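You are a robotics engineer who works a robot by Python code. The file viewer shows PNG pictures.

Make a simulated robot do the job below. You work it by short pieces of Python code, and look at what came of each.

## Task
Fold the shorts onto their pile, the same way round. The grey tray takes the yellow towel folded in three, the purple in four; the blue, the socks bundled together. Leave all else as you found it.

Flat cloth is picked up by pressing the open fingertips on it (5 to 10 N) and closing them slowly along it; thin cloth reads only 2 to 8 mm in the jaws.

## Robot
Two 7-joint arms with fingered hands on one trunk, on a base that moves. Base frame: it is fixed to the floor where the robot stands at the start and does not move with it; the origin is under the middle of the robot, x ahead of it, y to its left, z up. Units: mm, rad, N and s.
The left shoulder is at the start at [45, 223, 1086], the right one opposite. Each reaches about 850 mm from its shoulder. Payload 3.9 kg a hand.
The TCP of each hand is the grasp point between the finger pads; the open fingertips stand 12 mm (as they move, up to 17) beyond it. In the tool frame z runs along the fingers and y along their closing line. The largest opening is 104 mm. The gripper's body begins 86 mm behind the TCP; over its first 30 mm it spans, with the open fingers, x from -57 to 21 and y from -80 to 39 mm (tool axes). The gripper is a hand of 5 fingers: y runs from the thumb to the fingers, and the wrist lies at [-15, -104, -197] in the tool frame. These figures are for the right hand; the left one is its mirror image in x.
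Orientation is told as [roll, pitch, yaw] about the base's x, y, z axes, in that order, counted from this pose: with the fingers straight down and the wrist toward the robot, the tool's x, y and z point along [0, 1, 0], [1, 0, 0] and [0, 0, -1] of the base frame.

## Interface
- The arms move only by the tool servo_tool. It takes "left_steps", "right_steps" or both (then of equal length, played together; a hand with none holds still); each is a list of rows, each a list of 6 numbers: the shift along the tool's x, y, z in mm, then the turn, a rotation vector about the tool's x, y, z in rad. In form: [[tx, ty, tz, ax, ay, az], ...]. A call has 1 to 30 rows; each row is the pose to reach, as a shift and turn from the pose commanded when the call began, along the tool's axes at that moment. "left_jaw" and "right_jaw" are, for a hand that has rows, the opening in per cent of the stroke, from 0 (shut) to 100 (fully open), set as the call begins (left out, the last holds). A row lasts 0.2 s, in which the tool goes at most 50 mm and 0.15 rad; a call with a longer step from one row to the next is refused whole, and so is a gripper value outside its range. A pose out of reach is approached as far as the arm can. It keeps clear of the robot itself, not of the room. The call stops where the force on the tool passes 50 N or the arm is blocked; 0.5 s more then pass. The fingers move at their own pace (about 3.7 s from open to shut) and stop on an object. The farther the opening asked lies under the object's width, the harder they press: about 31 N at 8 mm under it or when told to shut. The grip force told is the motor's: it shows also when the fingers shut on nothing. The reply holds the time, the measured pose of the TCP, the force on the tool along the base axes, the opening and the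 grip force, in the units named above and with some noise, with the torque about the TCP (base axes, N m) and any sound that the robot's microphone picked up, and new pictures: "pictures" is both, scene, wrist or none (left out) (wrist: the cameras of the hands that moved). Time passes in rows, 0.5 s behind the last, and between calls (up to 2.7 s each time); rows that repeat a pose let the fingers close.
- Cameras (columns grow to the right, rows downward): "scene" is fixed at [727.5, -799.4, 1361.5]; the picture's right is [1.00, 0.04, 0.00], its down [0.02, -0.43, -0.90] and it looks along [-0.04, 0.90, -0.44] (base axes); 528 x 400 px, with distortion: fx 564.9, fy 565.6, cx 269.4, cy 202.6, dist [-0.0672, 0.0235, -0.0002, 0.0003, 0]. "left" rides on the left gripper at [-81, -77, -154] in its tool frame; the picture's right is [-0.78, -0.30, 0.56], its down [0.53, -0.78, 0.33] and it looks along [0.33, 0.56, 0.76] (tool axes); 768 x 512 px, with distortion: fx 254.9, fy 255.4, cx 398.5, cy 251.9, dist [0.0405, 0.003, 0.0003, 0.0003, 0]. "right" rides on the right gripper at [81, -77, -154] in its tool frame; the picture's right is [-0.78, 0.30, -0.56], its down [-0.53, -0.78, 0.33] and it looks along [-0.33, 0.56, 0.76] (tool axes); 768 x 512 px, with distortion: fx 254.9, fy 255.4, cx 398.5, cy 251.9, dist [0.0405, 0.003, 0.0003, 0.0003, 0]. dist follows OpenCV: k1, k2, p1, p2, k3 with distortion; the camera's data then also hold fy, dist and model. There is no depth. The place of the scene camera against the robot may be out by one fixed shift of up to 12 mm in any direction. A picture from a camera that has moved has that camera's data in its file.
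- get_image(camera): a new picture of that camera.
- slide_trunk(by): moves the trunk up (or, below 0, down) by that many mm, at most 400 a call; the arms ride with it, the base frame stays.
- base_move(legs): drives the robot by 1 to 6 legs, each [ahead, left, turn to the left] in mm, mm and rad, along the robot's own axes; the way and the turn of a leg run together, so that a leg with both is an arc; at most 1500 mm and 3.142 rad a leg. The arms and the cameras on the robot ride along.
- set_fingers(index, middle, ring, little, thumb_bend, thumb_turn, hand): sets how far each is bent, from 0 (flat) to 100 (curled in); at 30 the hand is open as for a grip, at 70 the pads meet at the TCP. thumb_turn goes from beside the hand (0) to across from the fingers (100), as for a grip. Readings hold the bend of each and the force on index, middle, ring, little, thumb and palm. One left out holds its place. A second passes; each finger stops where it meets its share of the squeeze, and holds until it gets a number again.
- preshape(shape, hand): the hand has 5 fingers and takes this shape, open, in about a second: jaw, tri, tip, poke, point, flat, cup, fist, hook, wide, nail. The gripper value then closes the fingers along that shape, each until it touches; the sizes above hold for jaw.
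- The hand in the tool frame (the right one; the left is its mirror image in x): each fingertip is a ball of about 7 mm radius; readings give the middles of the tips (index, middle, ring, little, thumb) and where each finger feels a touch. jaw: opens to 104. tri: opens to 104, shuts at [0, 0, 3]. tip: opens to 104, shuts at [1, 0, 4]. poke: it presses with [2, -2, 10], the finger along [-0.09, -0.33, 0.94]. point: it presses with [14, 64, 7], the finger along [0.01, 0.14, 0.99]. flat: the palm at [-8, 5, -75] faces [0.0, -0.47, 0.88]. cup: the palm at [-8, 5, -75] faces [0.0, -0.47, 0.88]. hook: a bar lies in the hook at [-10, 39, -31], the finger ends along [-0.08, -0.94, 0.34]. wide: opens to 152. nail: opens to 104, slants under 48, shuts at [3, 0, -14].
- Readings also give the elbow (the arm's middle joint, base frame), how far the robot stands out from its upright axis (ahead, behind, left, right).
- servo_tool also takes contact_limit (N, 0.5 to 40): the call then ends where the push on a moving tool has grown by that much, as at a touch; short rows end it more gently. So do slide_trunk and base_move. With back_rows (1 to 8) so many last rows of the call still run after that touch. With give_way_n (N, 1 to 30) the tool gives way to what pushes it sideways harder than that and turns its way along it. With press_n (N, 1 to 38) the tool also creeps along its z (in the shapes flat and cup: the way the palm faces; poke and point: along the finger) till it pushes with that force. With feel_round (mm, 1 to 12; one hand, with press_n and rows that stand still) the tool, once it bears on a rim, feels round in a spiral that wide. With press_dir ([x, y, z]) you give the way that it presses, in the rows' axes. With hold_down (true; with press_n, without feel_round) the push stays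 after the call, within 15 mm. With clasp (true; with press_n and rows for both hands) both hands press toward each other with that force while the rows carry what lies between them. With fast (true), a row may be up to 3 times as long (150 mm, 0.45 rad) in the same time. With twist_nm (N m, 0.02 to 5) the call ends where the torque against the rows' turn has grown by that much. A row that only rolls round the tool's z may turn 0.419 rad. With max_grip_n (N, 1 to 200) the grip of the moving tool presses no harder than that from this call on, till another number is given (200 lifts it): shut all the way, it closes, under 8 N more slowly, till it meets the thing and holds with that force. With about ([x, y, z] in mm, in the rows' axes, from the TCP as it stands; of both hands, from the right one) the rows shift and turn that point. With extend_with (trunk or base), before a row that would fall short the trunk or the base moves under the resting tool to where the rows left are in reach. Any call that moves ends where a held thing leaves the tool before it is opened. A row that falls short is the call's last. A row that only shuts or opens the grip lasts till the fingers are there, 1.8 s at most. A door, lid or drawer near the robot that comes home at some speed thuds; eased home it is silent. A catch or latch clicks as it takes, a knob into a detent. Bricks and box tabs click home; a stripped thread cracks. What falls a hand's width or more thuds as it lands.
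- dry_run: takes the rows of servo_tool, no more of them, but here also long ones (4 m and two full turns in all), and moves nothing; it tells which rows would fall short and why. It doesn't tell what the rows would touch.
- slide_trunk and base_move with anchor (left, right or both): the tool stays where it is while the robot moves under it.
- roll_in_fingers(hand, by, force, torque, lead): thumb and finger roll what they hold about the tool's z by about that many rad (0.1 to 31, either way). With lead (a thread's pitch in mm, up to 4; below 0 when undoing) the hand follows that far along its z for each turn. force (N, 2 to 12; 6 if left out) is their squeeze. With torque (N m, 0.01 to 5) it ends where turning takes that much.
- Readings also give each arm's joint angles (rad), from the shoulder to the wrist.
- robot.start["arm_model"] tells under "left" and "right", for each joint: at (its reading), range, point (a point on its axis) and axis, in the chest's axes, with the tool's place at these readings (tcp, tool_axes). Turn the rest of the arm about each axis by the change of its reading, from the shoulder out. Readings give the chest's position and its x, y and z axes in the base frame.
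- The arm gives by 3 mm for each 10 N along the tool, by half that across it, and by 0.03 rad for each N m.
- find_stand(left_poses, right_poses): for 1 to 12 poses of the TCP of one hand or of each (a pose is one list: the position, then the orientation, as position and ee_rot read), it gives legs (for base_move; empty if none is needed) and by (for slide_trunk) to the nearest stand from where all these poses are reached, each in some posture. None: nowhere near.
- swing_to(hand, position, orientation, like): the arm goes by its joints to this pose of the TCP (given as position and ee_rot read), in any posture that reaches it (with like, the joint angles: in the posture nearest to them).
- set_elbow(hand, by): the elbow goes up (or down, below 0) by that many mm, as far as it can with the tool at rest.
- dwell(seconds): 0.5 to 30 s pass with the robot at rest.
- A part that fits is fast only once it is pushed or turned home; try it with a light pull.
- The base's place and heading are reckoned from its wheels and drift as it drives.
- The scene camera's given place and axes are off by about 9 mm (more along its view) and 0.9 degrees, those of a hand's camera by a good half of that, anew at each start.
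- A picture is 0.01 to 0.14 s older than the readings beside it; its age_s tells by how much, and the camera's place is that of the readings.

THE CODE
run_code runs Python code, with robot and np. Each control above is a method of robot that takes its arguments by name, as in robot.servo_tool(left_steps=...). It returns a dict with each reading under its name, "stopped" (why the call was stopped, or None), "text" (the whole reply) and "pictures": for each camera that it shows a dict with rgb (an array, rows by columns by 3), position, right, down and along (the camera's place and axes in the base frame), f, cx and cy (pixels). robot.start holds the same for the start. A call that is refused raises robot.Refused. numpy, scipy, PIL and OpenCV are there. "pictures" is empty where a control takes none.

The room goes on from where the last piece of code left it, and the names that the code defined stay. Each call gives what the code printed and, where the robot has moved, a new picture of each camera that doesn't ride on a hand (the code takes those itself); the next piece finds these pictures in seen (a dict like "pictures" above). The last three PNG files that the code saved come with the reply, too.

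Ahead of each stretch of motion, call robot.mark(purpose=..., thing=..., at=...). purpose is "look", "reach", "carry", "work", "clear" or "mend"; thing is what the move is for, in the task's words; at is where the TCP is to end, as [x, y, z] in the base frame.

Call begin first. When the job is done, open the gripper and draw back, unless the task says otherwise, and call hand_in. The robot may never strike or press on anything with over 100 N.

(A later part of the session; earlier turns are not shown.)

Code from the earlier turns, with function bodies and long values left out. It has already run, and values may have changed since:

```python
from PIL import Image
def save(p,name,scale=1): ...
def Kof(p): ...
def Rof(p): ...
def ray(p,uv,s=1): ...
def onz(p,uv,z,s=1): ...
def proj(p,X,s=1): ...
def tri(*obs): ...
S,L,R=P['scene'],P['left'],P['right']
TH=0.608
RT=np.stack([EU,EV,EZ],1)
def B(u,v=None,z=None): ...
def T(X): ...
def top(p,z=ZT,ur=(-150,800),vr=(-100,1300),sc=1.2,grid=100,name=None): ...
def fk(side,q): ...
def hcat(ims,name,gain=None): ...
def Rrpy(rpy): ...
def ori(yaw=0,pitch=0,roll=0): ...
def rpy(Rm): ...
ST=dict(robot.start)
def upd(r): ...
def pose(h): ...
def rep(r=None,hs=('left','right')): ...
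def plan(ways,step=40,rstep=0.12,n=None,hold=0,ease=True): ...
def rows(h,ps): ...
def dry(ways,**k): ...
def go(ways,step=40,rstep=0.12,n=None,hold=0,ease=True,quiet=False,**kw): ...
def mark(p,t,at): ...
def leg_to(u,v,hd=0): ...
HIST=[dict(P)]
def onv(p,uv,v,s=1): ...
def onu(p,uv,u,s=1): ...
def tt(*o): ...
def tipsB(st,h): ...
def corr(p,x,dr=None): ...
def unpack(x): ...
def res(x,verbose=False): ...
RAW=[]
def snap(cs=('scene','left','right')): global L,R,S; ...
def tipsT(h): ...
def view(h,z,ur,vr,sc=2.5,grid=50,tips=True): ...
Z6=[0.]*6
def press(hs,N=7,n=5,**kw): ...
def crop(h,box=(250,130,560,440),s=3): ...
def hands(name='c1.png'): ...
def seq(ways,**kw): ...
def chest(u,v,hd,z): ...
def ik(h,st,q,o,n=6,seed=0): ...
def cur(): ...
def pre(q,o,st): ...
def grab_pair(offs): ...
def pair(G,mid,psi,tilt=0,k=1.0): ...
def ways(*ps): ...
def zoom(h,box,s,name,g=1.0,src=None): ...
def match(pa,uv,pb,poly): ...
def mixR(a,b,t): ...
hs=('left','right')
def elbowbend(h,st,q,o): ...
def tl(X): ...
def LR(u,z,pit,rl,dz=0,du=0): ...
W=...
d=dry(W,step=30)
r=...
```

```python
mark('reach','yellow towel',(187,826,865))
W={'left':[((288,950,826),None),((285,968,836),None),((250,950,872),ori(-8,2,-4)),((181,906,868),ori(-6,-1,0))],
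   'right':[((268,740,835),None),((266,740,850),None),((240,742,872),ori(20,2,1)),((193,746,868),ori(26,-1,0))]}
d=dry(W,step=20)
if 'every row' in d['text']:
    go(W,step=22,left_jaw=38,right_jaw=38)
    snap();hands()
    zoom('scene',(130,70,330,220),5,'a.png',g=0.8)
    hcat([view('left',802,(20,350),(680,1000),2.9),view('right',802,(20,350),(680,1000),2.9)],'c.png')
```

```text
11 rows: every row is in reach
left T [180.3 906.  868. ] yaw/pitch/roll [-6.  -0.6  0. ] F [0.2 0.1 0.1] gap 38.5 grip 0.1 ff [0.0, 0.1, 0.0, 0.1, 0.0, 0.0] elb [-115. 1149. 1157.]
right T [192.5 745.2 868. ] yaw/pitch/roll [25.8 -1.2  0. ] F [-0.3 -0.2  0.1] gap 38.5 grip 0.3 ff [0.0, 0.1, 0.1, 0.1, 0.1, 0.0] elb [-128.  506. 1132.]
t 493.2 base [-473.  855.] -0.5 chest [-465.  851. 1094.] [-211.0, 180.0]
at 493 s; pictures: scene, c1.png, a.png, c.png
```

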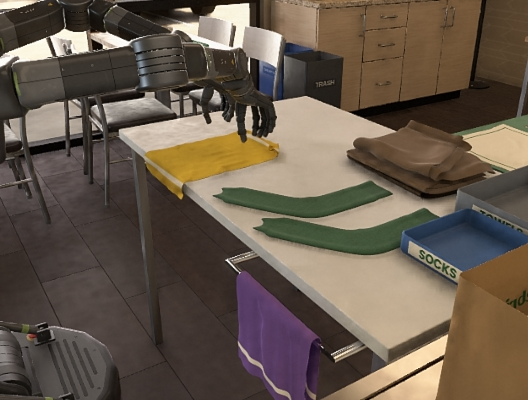

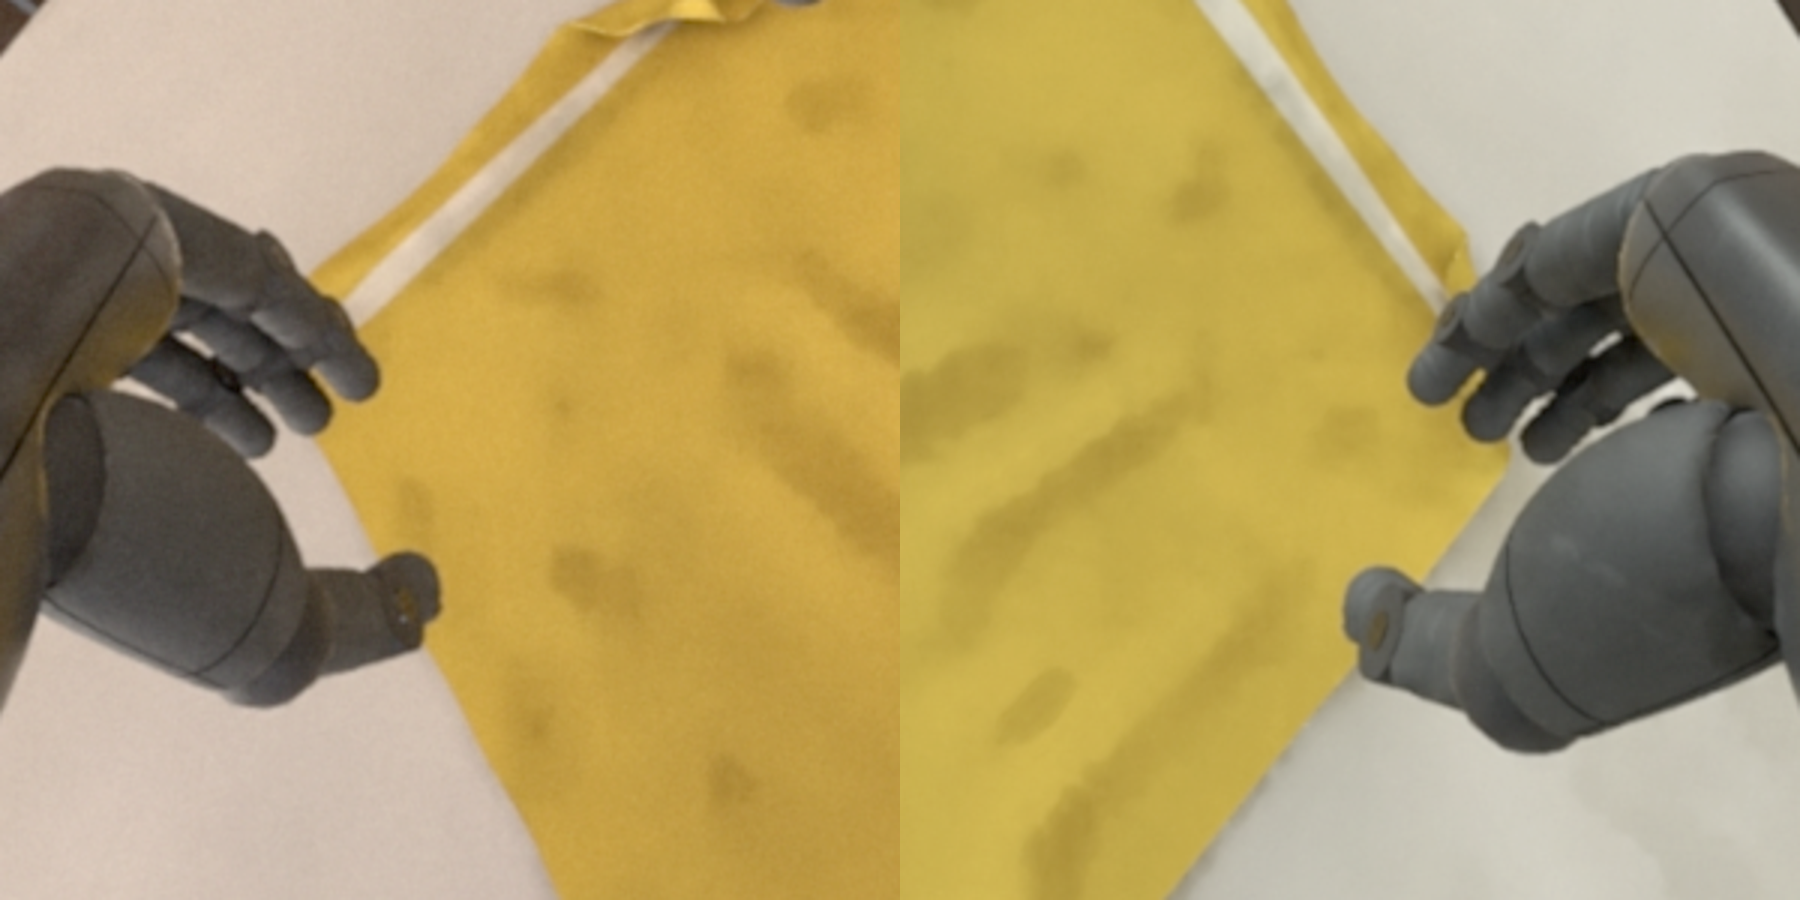

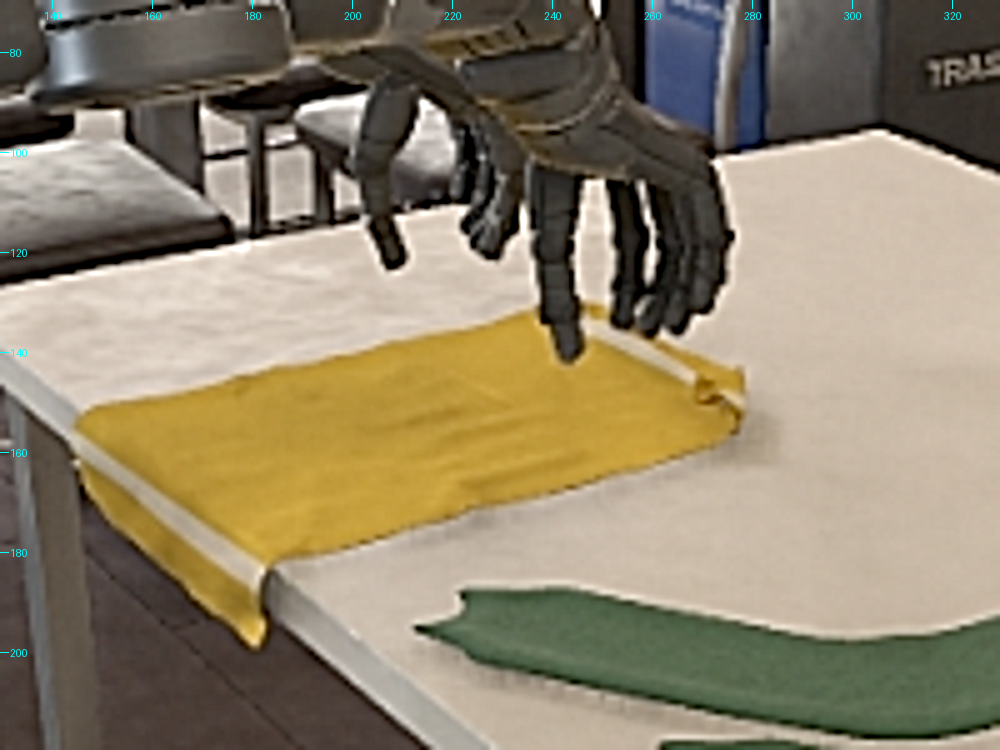

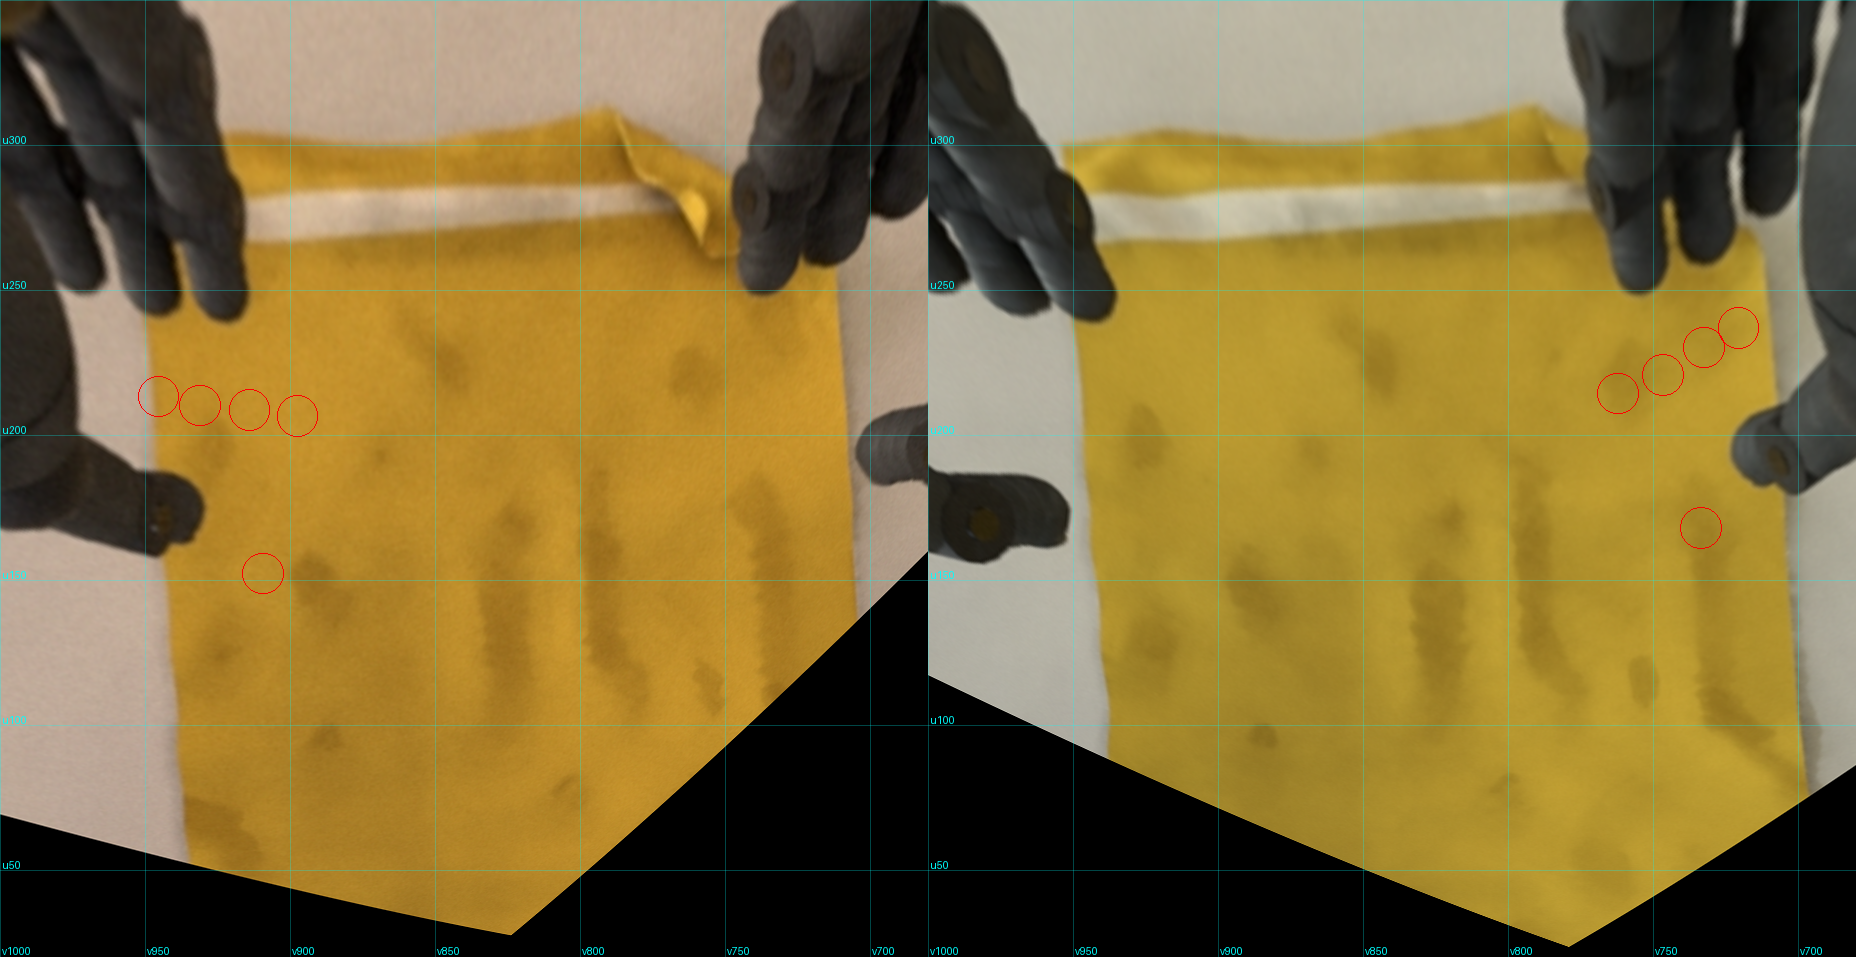

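```python
def hpts(h,q,o):
    sg=-1 if h=='left' else 1
    f=lambda x,y,z:np.array(q)+RT.T@(o@np.array([sg*x,y,z]))
    return dict(cam=f(81,-77,-154),little=f(-43,12,-12),lit2=f(-50,40,-45),lit3=f(-50,45,-85),idx2=f(15,35,-50),idx3=f(15,35,-95),thumb=f(0,-40,-45),thb2=f(10,-60,-95),palm=f(-15,-30,-125),wr=f(-15,-104,-197))
def chk(st,PL,PR):
    a,b=hpts('left',*PL),hpts('right',*PR)
    dm=min((np.linalg.norm(a[i]-b[j]),i,j) for i in a for j in b)
    kl,kr=ik('left',st,*PL,n=2),ik('right',st,*PR,n=2)
    print('reach',round(elbowbend('left',st,*PL)),round(elbowbend('right',st,*PR)),'ik',(kl['err'],kl['margin'],kl['j']),(kr['err'],kr['margin'],kr['j']),'elb',kl['elb'],kr['elb'],'near',round(dm[0]),dm[1:],'Llit',a['little'].round(),a['lit2'].round(),'Rlit',b['little'].round(),b['lit2'].round(),'th',a['thumb'].round(),b['thumb'].round())
for st in [(-140,380,-33,1095),(-130,420,-36,1095)]:
    print(st)
    chk(st,((622,300,1080),ori(-92,15,5)),((463,300,1080),ori(-62,15,5)))
    chk(st,((622,90,925),ori(-85,42,12)),((463,90,925),ori(-58,42,8)))
    chk(st,((622,183,822),ori(-88,14,10)),((463,183,822),ori(-60,14,3)))
# waist half width
for w in (90,110,130): print(w,onv(S if 0 else HIST[-30]['scene'],(115,245),570-w).round())
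```

```text
(-140, 380, -33, 1095)
reach 631 656 ik (0.3, 0.16, 4) (58.7, 0.0, 2) elb [ 337.  505. 1165.] [  83.  144. 1206.] near 68 ('cam', 'cam') Llit [ 664.  291. 1098.] [ 667.  273. 1138.] Rlit [ 429.  271. 1091.] [ 429.  250. 1129.] th [ 620.  350. 1113.] [ 436.  343. 1113.]
reach 617 554 ik (0.0, 0.52, 4) (0.0, 0.24, 2) elb [322. 459. 996.] [  77.   59. 1017.] near 85 ('cam', 'cam') Llit [661.  98. 948.] [661. 100. 992.] Rlit [428.  62. 937.] [418.  57. 980.] th [608. 148. 931.] [426. 137. 931.]
reach 624 614 ik (0.0, 0.4, 4) (10.0, 0.0, 2) elb [ 328.  469. 1008.] [  95.  136. 1021.] near 55 ('cam', 'cam') Llit [662. 177. 844.] [664. 158. 883.] Rlit [430. 153. 834.] [432. 132. 873.] th [612. 232. 855.] [436. 225. 856.]
(-130, 420, -36, 1095)
reach 619 641 ik (0.0, 0.48, 4) (47.5, 0.0, 2) elb [ 363.  550. 1128.] [  80.  173. 1206.] near 68 ('cam', 'cam') Llit [ 664.  291. 1098.] [ 667.  273. 1138.] Rlit [ 429.  271. 1091.] [ 429.  250. 1129.] th [ 620.  350. 1113.] [ 436.  343. 1113.]
reach 614 551 ik (0.0, 0.56, 4) (0.0, 0.28, 2) elb [336. 478. 992.] [  65.   76. 1020.] near 85 ('cam', 'cam') Llit [661.  98. 948.] [661. 100. 992.] Rlit [428.  62. 937.] [418.  57. 980.] th [608. 148. 931.] [426. 137. 931.]
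reach 619 607 ik (0.0, 0.49, 4) (3.1, 0.0, 2) elb [343. 495. 999.] [  92.  164. 1022.] near 55 ('cam', 'cam') Llit [662. 177. 844.] [664. 158. 883.] Rlit [430. 153. 834.] [432. 132. 873.] th [612. 232. 855.] [436. 225. 856.]
90 [-252.  480.  808.]
110 [-257.  460.  820.]
130 [-262.  440.  831.]
at 493 s; pictures: none, as the robot has not moved
```

```python
import inspect
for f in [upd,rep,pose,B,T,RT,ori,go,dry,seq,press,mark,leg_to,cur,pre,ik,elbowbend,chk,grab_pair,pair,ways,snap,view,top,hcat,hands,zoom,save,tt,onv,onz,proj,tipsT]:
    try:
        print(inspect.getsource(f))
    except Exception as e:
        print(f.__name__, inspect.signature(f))
snap(['scene','left','right'])
save(S,'s.png',2); hands()
print(cur()); 
for h in hs: print(h,pose(h))
```

```text
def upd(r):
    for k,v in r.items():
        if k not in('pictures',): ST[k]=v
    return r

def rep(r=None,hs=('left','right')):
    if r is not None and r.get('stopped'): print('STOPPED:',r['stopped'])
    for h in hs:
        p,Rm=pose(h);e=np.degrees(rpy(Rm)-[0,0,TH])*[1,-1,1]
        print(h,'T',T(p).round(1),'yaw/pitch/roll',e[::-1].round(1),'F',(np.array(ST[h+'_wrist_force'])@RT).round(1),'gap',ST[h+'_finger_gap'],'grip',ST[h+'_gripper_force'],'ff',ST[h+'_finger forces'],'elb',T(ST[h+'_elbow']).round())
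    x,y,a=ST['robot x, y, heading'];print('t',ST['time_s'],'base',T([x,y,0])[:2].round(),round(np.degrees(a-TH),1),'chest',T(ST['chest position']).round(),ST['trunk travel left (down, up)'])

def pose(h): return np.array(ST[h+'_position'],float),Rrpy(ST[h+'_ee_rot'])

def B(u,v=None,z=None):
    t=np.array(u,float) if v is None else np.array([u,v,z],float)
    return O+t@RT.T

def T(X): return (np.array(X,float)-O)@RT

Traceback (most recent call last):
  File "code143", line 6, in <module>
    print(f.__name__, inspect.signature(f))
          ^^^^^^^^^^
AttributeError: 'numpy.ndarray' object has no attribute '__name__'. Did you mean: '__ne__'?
at 493 s; pictures: none, as the robot has not moved
```

```python
snap(['scene','left','right'])
save(S,'s.png',2); hands()
print(cur()); rep()
```

```text
(np.float64(-472.61151106097464), np.float64(854.6237883493897), np.float64(-0.458366236104659))
left T [180.3 906.  868. ] yaw/pitch/roll [-6.  -0.6  0. ] F [0.2 0.1 0.1] gap 38.5 grip 0.1 ff [0.0, 0.1, 0.0, 0.1, 0.0, 0.0] elb [-115. 1149. 1157.]
right T [192.5 745.2 868. ] yaw/pitch/roll [25.8 -1.2  0. ] F [-0.3 -0.2  0.1] gap 38.5 grip 0.3 ff [0.0, 0.1, 0.1, 0.1, 0.1, 0.0] elb [-128.  506. 1132.]
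t 493.2 base [-473.  855.] -0.5 chest [-465.  851. 1094.] [-211.0, 180.0]
at 493 s; pictures: s.png, c1.png
```

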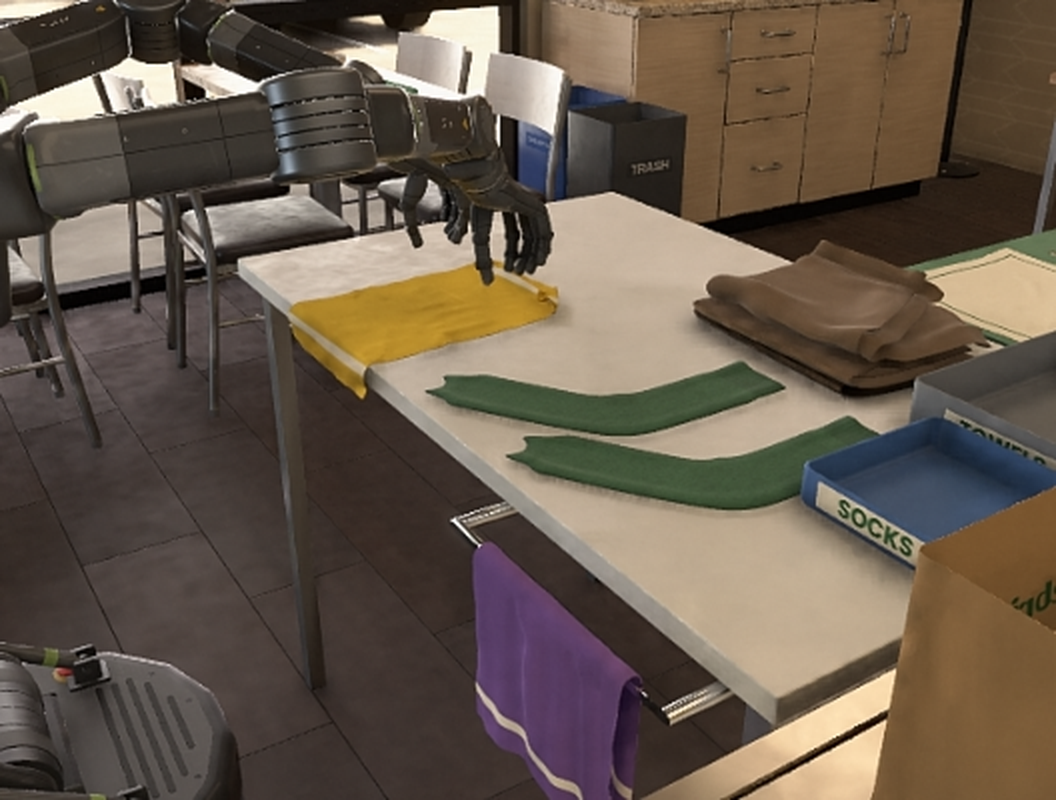

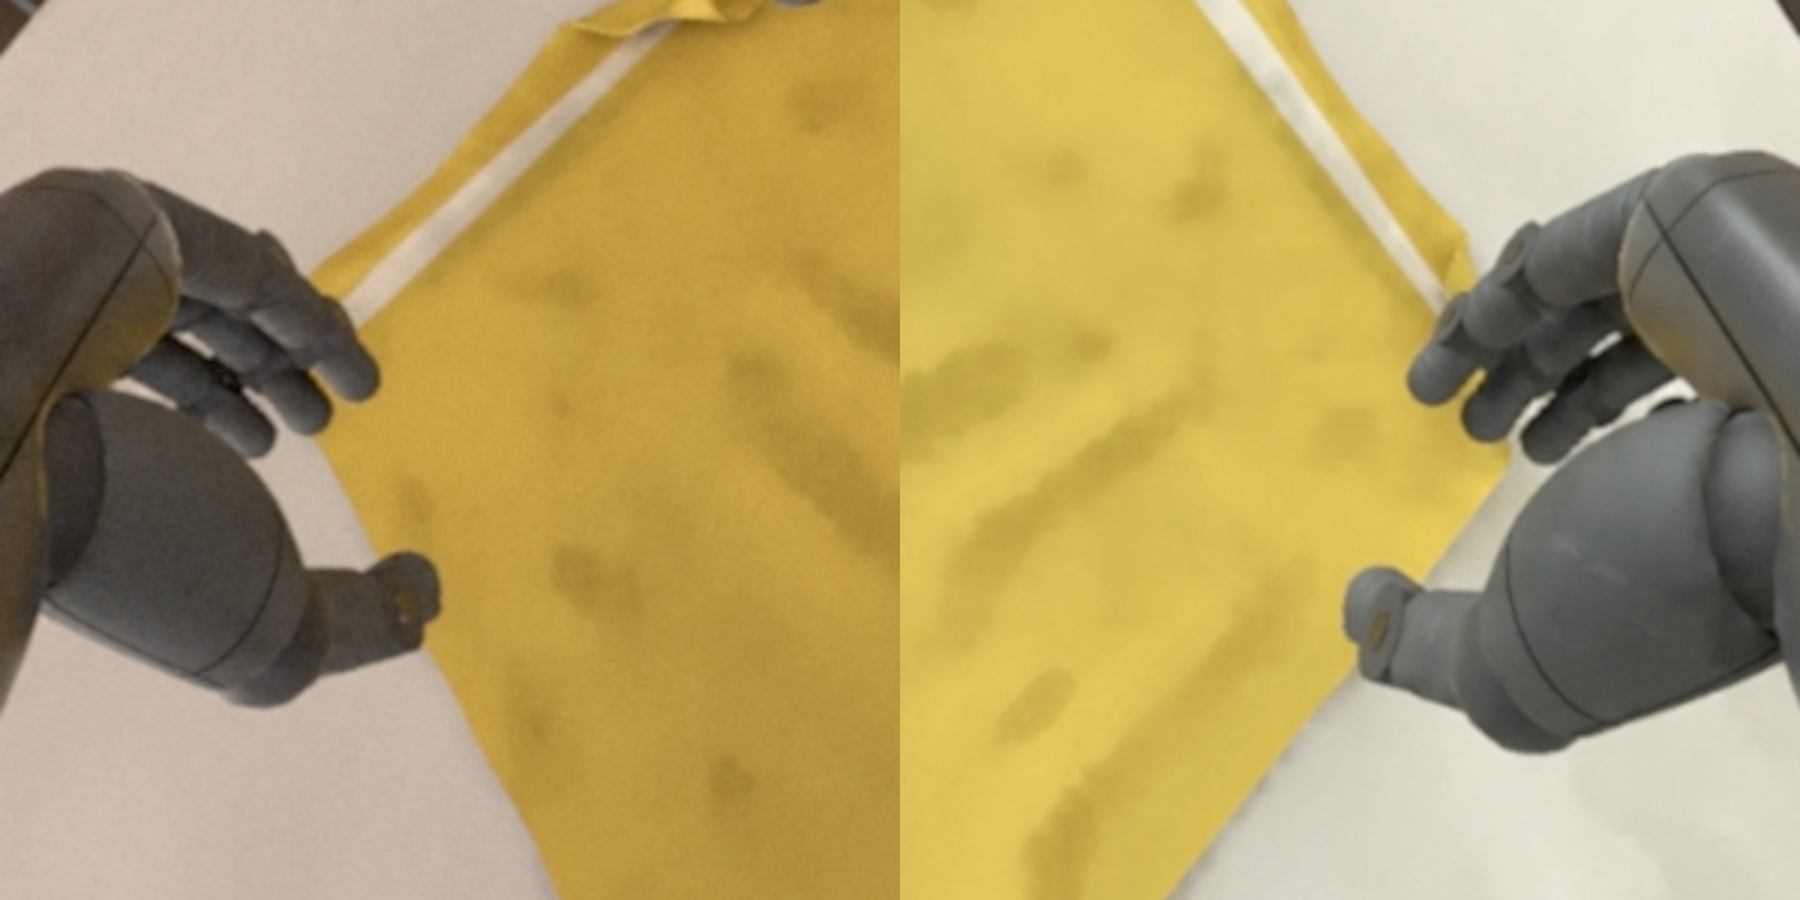

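```python
a=view('left',801,(-60,380),(660,1010),2.0); b=view('right',801,(-60,380),(660,1010),2.0)
hcat([a,b],'a.png',0.8)
top(S,z=801,ur=(-150,800),vr=(-100,1200),sc=1.2,name='b.png')
hcat([Image.fromarray(L['rgb']),Image.fromarray(R['rgb'])],'c.png',0.8)
print(len(HIST))
```

```text
109
at 493 s; pictures: a.png, b.png, c.png
```

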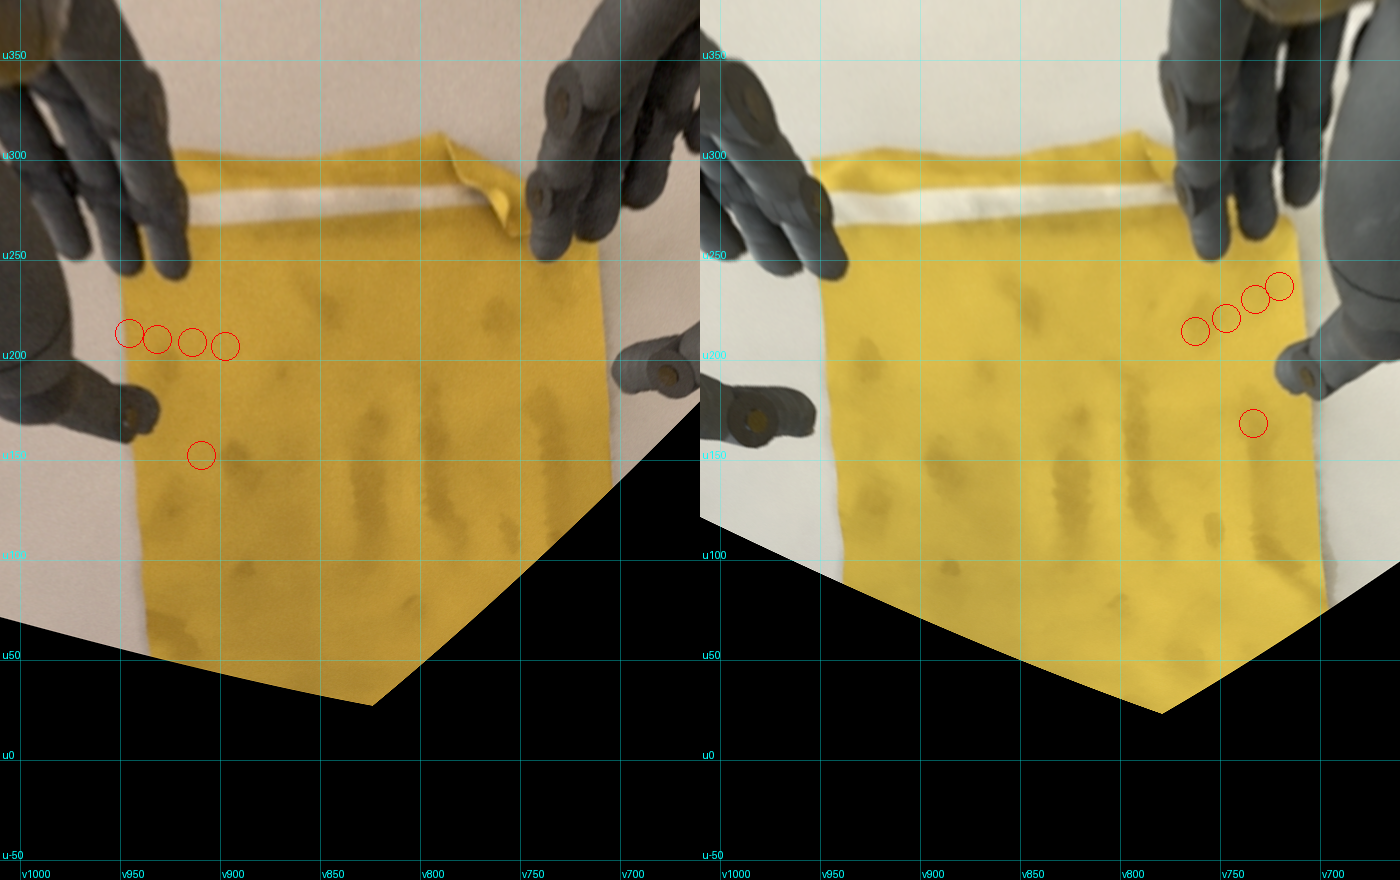

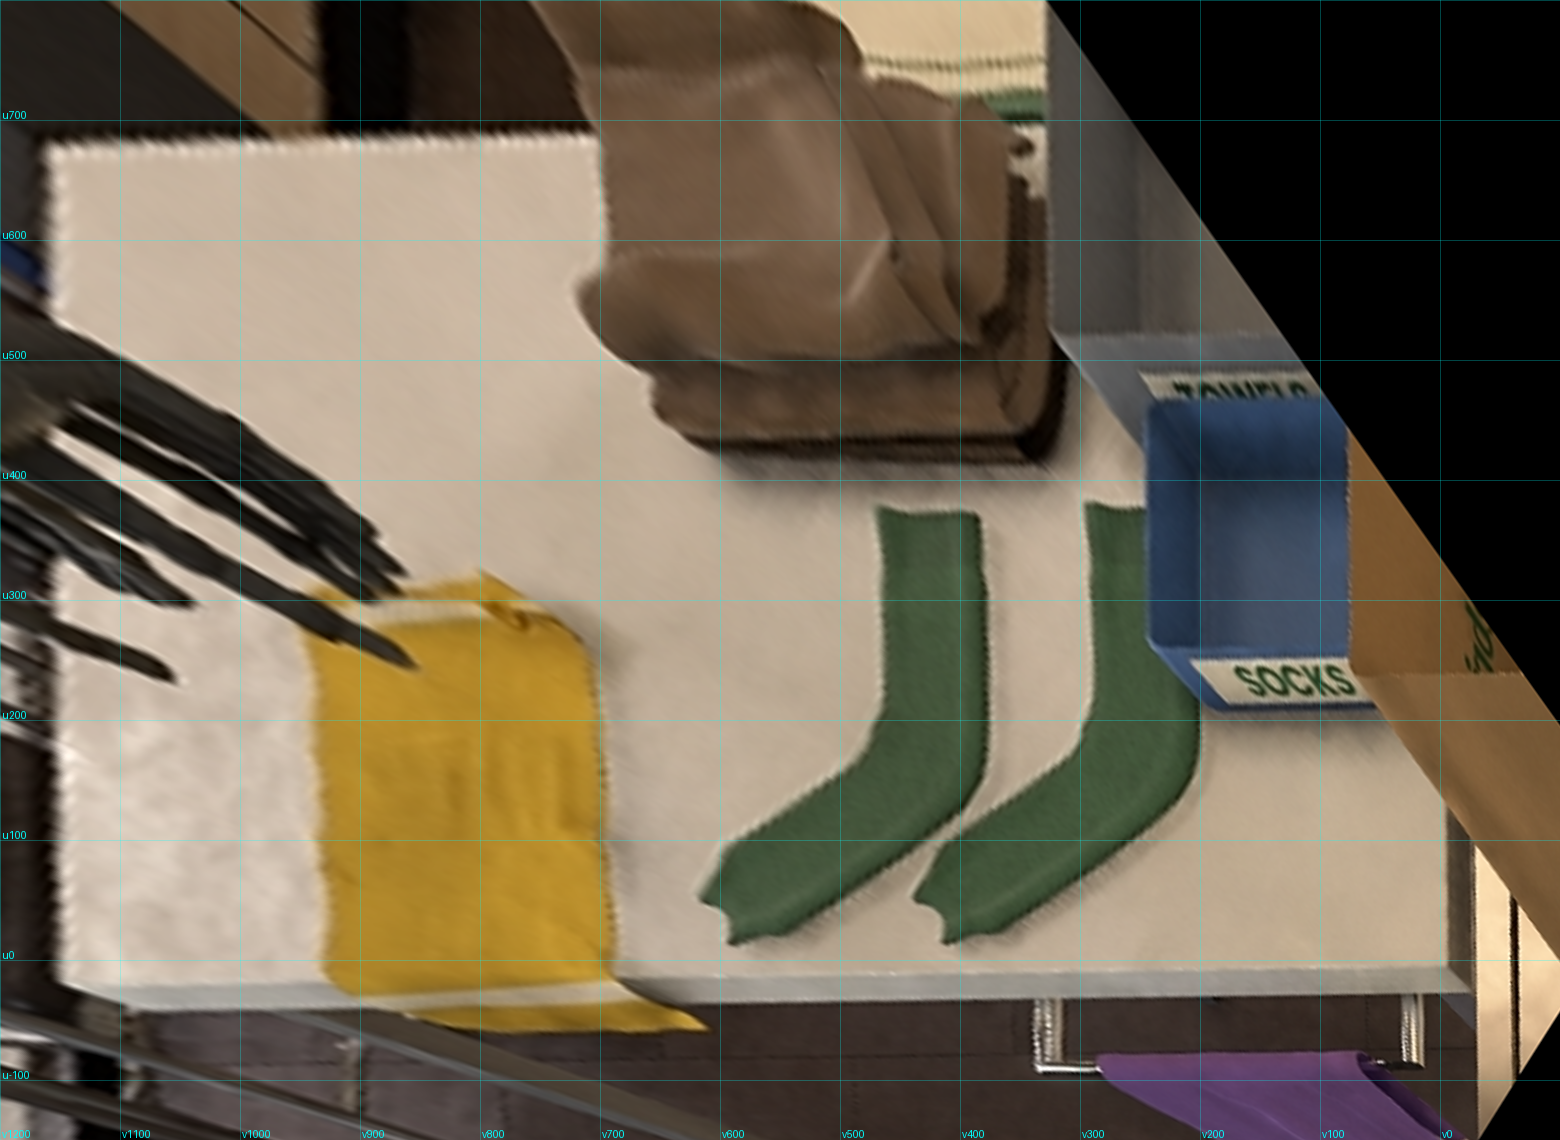

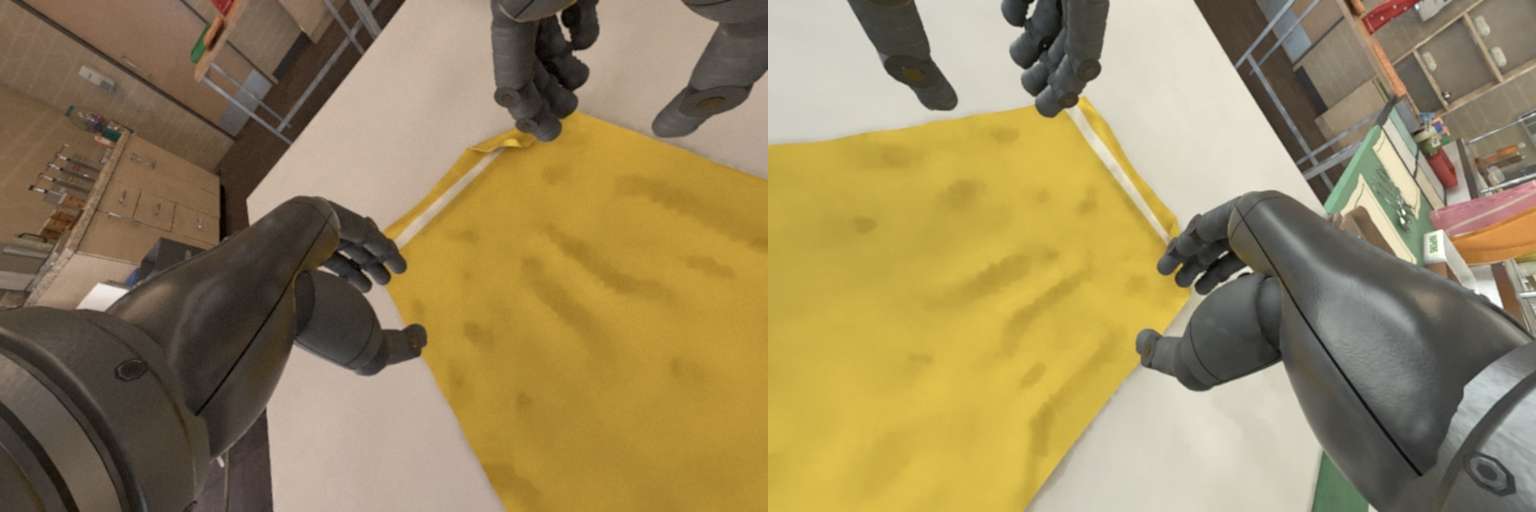

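```python
def path(yR0=-42):
    #  v    z    pitch  yawL rollL  yawR rollR
    return [(290,1120,22,-80,4,yR0,4),(285,1070,25,-82,4,yR0,4),(200,1015,30,-85,6,-48,6),(110,975,38,-85,10,-55,8),(80,925,40,-85,12,-55,8),(130,880,25,-86,11,-53,6),(183,822,14,-88,10,-50,4)]
for st in [(-135,430,-34,1094),(-135,450,-33,1094),(-135,430,-34,1150)]:
    print(st)
    for v,z,p,yl,rl,yr,rr in path():
        print((v,z),end=' ')
        PL=((618,v,z),ori(yl,p,rl));PR=((460,v,z),ori(yr,p,rr))
        a,b=hpts('left',*PL),hpts('right',*PR)
        dm=min((np.linalg.norm(a[i]-b[j]),i,j) for i in a for j in b)
        kl,kr=ik('left',st,*PL,n=2),ik('right',st,*PR,n=2)
        print('reach',round(elbowbend('left',st,*PL)),round(elbowbend('right',st,*PR)),'ik',(kl['err'],kl['margin'],kl['j']),(kr['err'],kr['margin'],kr['j']),'elb',kl['elb'],kr['elb'],'near',round(dm[0]),dm[1:])
```

```text
(-135, 430, -34, 1094)
(290, 1120) reach 603 587 ik (0.0, 0.6, 6) (1.4, 0.0, 2) elb [ 354.  563. 1104.] [  79.  194. 1219.] near 102 ('cam', 'cam')
(285, 1070) reach 593 567 ik (0.0, 0.71, 6) (0.0, 0.03, 2) elb [ 355.  584. 1066.] [  89.  175. 1184.] near 108 ('cam', 'cam')
(200, 1015) reach 605 541 ik (0.0, 0.67, 4) (0.0, 0.21, 2) elb [ 351.  546. 1052.] [  84.  111. 1137.] near 104 ('cam', 'cam')
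(110, 975) reach 620 534 ik (0.0, 0.47, 4) (0.0, 0.35, 2) elb [ 334.  484. 1038.] [  68.   68. 1064.] near 91 ('cam', 'cam')
(80, 925) reach 632 537 ik (0.6, 0.13, 4) (0.0, 0.4, 2) elb [ 313.  434. 1044.] [  56.   57. 1026.] near 90 ('cam', 'cam')
(130, 880) reach 629 554 ik (0.1, 0.29, 4) (0.0, 0.3, 2) elb [ 323.  462. 1028.] [  72.   85. 1032.] near 82 ('cam', 'cam')
(183, 822) reach 631 577 ik (0.2, 0.2, 4) (0.0, 0.18, 2) elb [ 324.  467. 1024.] [  83.  124. 1016.] near 75 ('cam', 'cam')
(-135, 450, -33, 1094)
(290, 1120) reach 611 579 ik (0.0, 0.6, 4) (0.0, 0.07, 2) elb [ 349.  570. 1118.] [  81.  194. 1217.] near 102 ('cam', 'cam')
(285, 1070) reach 601 559 ik (0.0, 0.72, 4) (0.0, 0.11, 2) elb [ 351.  584. 1072.] [  89.  174. 1185.] near 108 ('cam', 'cam')
(200, 1015) reach 616 534 ik (0.0, 0.54, 4) (0.0, 0.28, 2) elb [ 344.  540. 1063.] [  82.  114. 1136.] near 104 ('cam', 'cam')
(110, 975) reach 633 529 ik (1.4, 0.11, 4) (0.0, 0.42, 2) elb [ 314.  458. 1076.] [  65.   73. 1077.] near 91 ('cam', 'cam')
(80, 925) reach 646 534 ik (11.2, 0.09, 4) (0.0, 0.46, 2) elb [ 303.  444. 1048.] [  48.   67. 1003.] near 90 ('cam', 'cam')
(130, 880) reach 642 550 ik (7.5, 0.1, 4) (0.0, 0.37, 2) elb [ 310.  455. 1050.] [  69.   90. 1032.] near 82 ('cam', 'cam')
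(183, 822) reach 643 572 ik (8.1, 0.09, 4) (0.0, 0.25, 2) elb [ 315.  469. 1037.] [  82.  127. 1017.] near 75 ('cam', 'cam')
(-135, 430, -34, 1150)
(290, 1120) reach 602 581 ik (0.0, 0.71, 4) (0.0, 0.0, 2) elb [ 343.  581. 1136.] [  81.  191. 1234.] near 102 ('cam', 'cam')
(285, 1070) reach 597 567 ik (0.0, 0.75, 4) (0.0, 0.03, 2) elb [ 342.  602. 1113.] [  87.  176. 1192.] near 108 ('cam', 'cam')
(200, 1015) reach 617 549 ik (0.0, 0.52, 4) (0.0, 0.2, 2) elb [ 334.  536. 1096.] [  76.  120. 1135.] near 104 ('cam', 'cam')
(110, 975) reach 639 551 ik (5.5, 0.1, 4) (0.0, 0.32, 2) elb [ 306.  450. 1105.] [  56.   87. 1085.] near 91 ('cam', 'cam')
(80, 925) reach 656 560 ik (18.9, 0.09, 4) (0.0, 0.36, 2) elb [ 294.  438. 1077.] [  43.   82. 1049.] near 90 ('cam', 'cam')
(130, 880) reach 652 576 ik (15.2, 0.09, 4) (0.0, 0.26, 2) elb [ 301.  449. 1079.] [  59.  111. 1054.] near 82 ('cam', 'cam')
(183, 822) reach 656 601 ik (17.8, 0.09, 4) (0.0, 0.11, 2) elb [ 304.  463. 1066.] [  70.  159. 1043.] near 75 ('cam', 'cam')
at 493 s; pictures: none, as the robot has not moved
```

```python
def ev(st,rows_,uL=616,uR=458):
    print(st)
    for v,z,p,yl,rl,yr,rr in rows_:
        print((v,z),end=' ')
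        PL=((uL,v,z),ori(yl,p,rl));PR=((uR,v,z),ori(yr,p,rr))
        a,b=hpts('left',*PL),hpts('right',*PR)
        dm=min((np.linalg.norm(a[i]-b[j]),i,j) for i in a for j in b)
        kl,kr=ik('left',st,*PL,n=2),ik('right',st,*PR,n=2)
        print('reach',round(elbowbend('left',st,*PL)),round(elbowbend('right',st,*PR)),'ik',(kl['err'],kl['margin'],kl['j']),(kr['err'],kr['margin'],kr['j']),'elb',kl['elb'],kr['elb'],'near',round(dm[0]),dm[1:])
ev((-137,435,-34,1094),[(285,1120,25,-76,0,-36,0),(285,1075,25,-78,0,-38,0),(240,1040,28,-82,4,-44,4)])
ev((-137,435,-34,1060),[(285,1086,25,-76,0,-36,0),(285,1050,25,-78,0,-38,0),(200,1010,28,-84,6,-48,4),(110,975,30,-85,11,-54,8),(80,925,32,-85,13,-55,8),(130,880,22,-86,12,-54,6),(183,822,12,-86,10,-52,4)])
print(ST['trunk travel left (down, up)'], ST.get('robot stands out'), [k for k in ST.keys()])
```

```text
(-137, 435, -34, 1094)
(285, 1120) reach 601 575 ik (0.0, 0.62, 6) (0.0, 0.04, 2) elb [ 352.  561. 1092.] [  76.  183. 1216.] near 104 ('cam', 'idx3')
(285, 1075) reach 596 569 ik (0.0, 0.68, 6) (0.0, 0.04, 2) elb [ 352.  575. 1066.] [  86.  178. 1186.] near 109 ('cam', 'idx3')
(240, 1040) reach 596 549 ik (0.0, 0.76, 4) (0.0, 0.15, 2) elb [ 352.  576. 1060.] [  85.  139. 1159.] near 106 ('cam', 'cam')
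(-137, 435, -34, 1060)
(285, 1086) reach 594 571 ik (0.0, 0.63, 6) (0.0, 0.05, 2) elb [ 360.  570. 1052.] [  81.  176. 1184.] near 104 ('cam', 'idx3')
(285, 1050) reach 590 566 ik (0.0, 0.66, 6) (0.0, 0.04, 2) elb [ 359.  577. 1031.] [  89.  174. 1163.] near 109 ('cam', 'idx3')
(200, 1010) reach 601 546 ik (0.0, 0.71, 4) (0.0, 0.2, 2) elb [ 356.  542. 1029.] [  85.  119. 1136.] near 96 ('cam', 'cam')
(110, 975) reach 620 533 ik (0.0, 0.47, 4) (0.0, 0.38, 2) elb [ 337.  471. 1031.] [  68.   60. 1085.] near 87 ('cam', 'cam')
(80, 925) reach 626 532 ik (0.0, 0.35, 4) (0.0, 0.43, 2) elb [ 325.  446. 1014.] [  60.   47. 1026.] near 84 ('cam', 'cam')
(130, 880) reach 620 549 ik (0.0, 0.48, 4) (0.0, 0.32, 2) elb [337. 480. 999.] [  78.   78. 1028.] near 76 ('cam', 'cam')
(183, 822) reach 618 571 ik (0.0, 0.51, 4) (0.0, 0.19, 2) elb [337. 496. 978.] [  91.  117. 1008.] near 68 ('cam', 'cam')
[-211.0, 180.0] None ['stopped', 'text', 'time_s', 'left_position', 'left_ee_rot', 'left_wrist_force', 'left_moment', 'left_finger_gap', 'left_gripper_force', 'left_shape', 'left_bend', 'left_finger forces', 'left_fingertips', 'left_joint angles', 'left_elbow', 'right_position', 'right_ee_rot', 'right_wrist_force', 'right_moment', 'right_finger_gap', 'right_gripper_force', 'right_shape', 'right_bend', 'right_finger forces', 'right_fingertips', 'right_joint angles', 'right_elbow', 'trunk travel left (down, up)', 'robot x, y, heading', 'stands out', 'chest position', 'chest axes', 'pictures', 'arm_model', "left joints allow a turn about the tool's z of", "right joints allow a turn about the tool's z of", 'left_mean force', 'right_mean force', 'right_touch', 'left_touch', 'left hand out of reach, approached as far as the arm can', 'stopped in row 4 (right hand)', 'right hand out of reach, approached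 as far as the arm can']
at 493 s; pictures: none, as the robot has not moved
```

```python
last=None
for i,(raw,st) in enumerate(RAW):
    x,y,a=st['robot x, y, heading'];t=T([x,y,0])[:2].round(-1);k=(tuple(t),round(np.degrees(a-TH)),round(st['chest position'][2],-1))
    if k!=last: print(i,i+len(HIST)-len(RAW),k,st['time_s'],list(raw)); last=k
print(ST['stands out'])
```

```text
0 2 ((np.float64(-280.0), np.float64(880.0)), 1, 1090.0) 5.7 ['scene', 'left', 'right']
1 3 ((np.float64(-140.0), np.float64(820.0)), 2, 1090.0) 9.4 ['scene', 'left', 'right']
5 7 ((np.float64(-330.0), np.float64(820.0)), 2, 1090.0) 26.0 ['scene', 'left', 'right']
6 8 ((np.float64(-330.0), np.float64(820.0)), 2, 1220.0) 32.7 ['scene', 'left', 'right']
8 10 ((np.float64(-250.0), np.float64(850.0)), 1, 1100.0) 45.6 ['scene', 'left', 'right']
14 16 ((np.float64(-300.0), np.float64(980.0)), -26, 1090.0) 72.8 ['scene', 'left', 'right']
15 17 ((np.float64(-300.0), np.float64(980.0)), -26, 1100.0) 83.9 ['scene', 'left', 'right']
16 18 ((np.float64(-300.0), np.float64(980.0)), -26, 1090.0) 89.4 ['scene', 'left', 'right']
17 19 ((np.float64(-140.0), np.float64(500.0)), 2, 1090.0) 94.2 ['scene', 'left', 'right']
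18 20 ((np.float64(-140.0), np.float64(500.0)), 2, 1100.0) 101.3 ['scene', 'left', 'right']
21 23 ((np.float64(-140.0), np.float64(500.0)), 2, 1090.0) 111.2 ['scene', 'left', 'right']
22 24 ((np.float64(-320.0), np.float64(500.0)), -24, 1090.0) 113.4 ['scene', 'left', 'right']
25 27 ((np.float64(-320.0), np.float64(500.0)), -24, 1100.0) 127.1 ['scene', 'left', 'right']
28 30 ((np.float64(-290.0), np.float64(850.0)), 0, 1100.0) 146.3 ['scene', 'left', 'right']
30 32 ((np.float64(-290.0), np.float64(850.0)), 0, 1090.0) 161.4 ['left', 'right']
32 34 ((np.float64(-290.0), np.float64(850.0)), 0, 1100.0) 170.5 ['scene', 'left', 'right']
36 38 ((np.float64(-290.0), np.float64(850.0)), 0, 1090.0) 188.7 ['scene', 'left', 'right']
37 39 ((np.float64(-290.0), np.float64(850.0)), 0, 1100.0) 192.6 ['scene', 'left', 'right']
39 41 ((np.float64(-290.0), np.float64(850.0)), 0, 1090.0) 197.4 ['scene', 'left', 'right']
40 42 ((np.float64(-290.0), np.float64(850.0)), 0, 1100.0) 203.8 ['scene', 'left', 'right']
42 44 ((np.float64(-290.0), np.float64(850.0)), 0, 1090.0) 215.9 ['scene', 'left', 'right']
43 45 ((np.float64(-290.0), np.float64(850.0)), 0, 1100.0) 222.1 ['scene', 'left', 'right']
45 47 ((np.float64(-290.0), np.float64(850.0)), 0, 1090.0) 247.3 ['scene', 'left', 'right']
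49 51 ((np.float64(-290.0), np.float64(850.0)), 0, 1100.0) 256.1 ['scene', 'left', 'right']
51 53 ((np.float64(-290.0), np.float64(850.0)), 0, 1090.0) 265.9 ['scene', 'left', 'right']
53 55 ((np.float64(-480.0), np.float64(850.0)), 0, 1100.0) 275.3 ['scene', 'left', 'right']
56 58 ((np.float64(-480.0), np.float64(850.0)), 0, 1090.0) 294.2 ['scene', 'left', 'right']
57 59 ((np.float64(-480.0), np.float64(850.0)), 0, 1100.0) 298.7 ['scene', 'left', 'right']
63 65 ((np.float64(-480.0), np.float64(850.0)), 0, 1090.0) 319.1 ['scene', 'left', 'right']
65 67 ((np.float64(-480.0), np.float64(850.0)), 0, 1100.0) 330.4 ['scene', 'left', 'right']
66 68 ((np.float64(-480.0), np.float64(850.0)), 0, 1090.0) 332.8 ['scene', 'left', 'right']
67 69 ((np.float64(-480.0), np.float64(850.0)), 0, 1100.0) 340.8 ['scene', 'left', 'right']
68 70 ((np.float64(-480.0), np.float64(850.0)), 0, 1090.0) 343.9 ['scene', 'left', 'right']
70 72 ((np.float64(-480.0), np.float64(850.0)), 0, 1100.0) 349.6 ['scene', 'left', 'right']
75 77 ((np.float64(-480.0), np.float64(850.0)), 0, 1090.0) 366.8 ['scene', 'left', 'right']
76 78 ((np.float64(-480.0), np.float64(850.0)), 0, 1100.0) 370.4 ['scene', 'left', 'right']
79 81 ((np.float64(-170.0), np.float64(570.0)), 0, 1090.0) 385.4 ['scene', 'left', 'right']
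80 82 ((np.float64(-180.0), np.float64(570.0)), 0, 1090.0) 393.6 ['scene', 'left', 'right']
83 85 ((np.float64(-180.0), np.float64(570.0)), 0, 1100.0) 407.7 ['scene', 'left', 'right']
85 87 ((np.float64(-470.0), np.float64(850.0)), 0, 1090.0) 415.0 ['scene', 'left', 'right']
93 95 ((np.float64(-470.0), np.float64(850.0)), 0, 1100.0) 436.6 ['scene', 'left', 'right']
95 97 ((np.float64(-470.0), np.float64(850.0)), 0, 1090.0) 448.5 ['scene', 'left', 'right']
97 99 ((np.float64(-470.0), np.float64(850.0)), 0, 1100.0) 453.7 ['scene', 'left', 'right']
102 104 ((np.float64(-470.0), np.float64(850.0)), 0, 1090.0) 480.2 ['scene', 'left', 'right']
[740.0, 410.0, 380.0, 420.0]
at 493 s; pictures: none, as the robot has not moved
```

```python
hcat([zoom('scene',(0,0,330,400),2,None,0.6,src=HIST[i]['scene']) for i in (19,24,8)],'a.png')
hcat([zoom('scene',(0,0,330,400),2,None,0.6,src=HIST[i]['scene']) for i in (0,3,82)],'b.png')
```

```text
at 493 s; pictures: a.png, b.png
```

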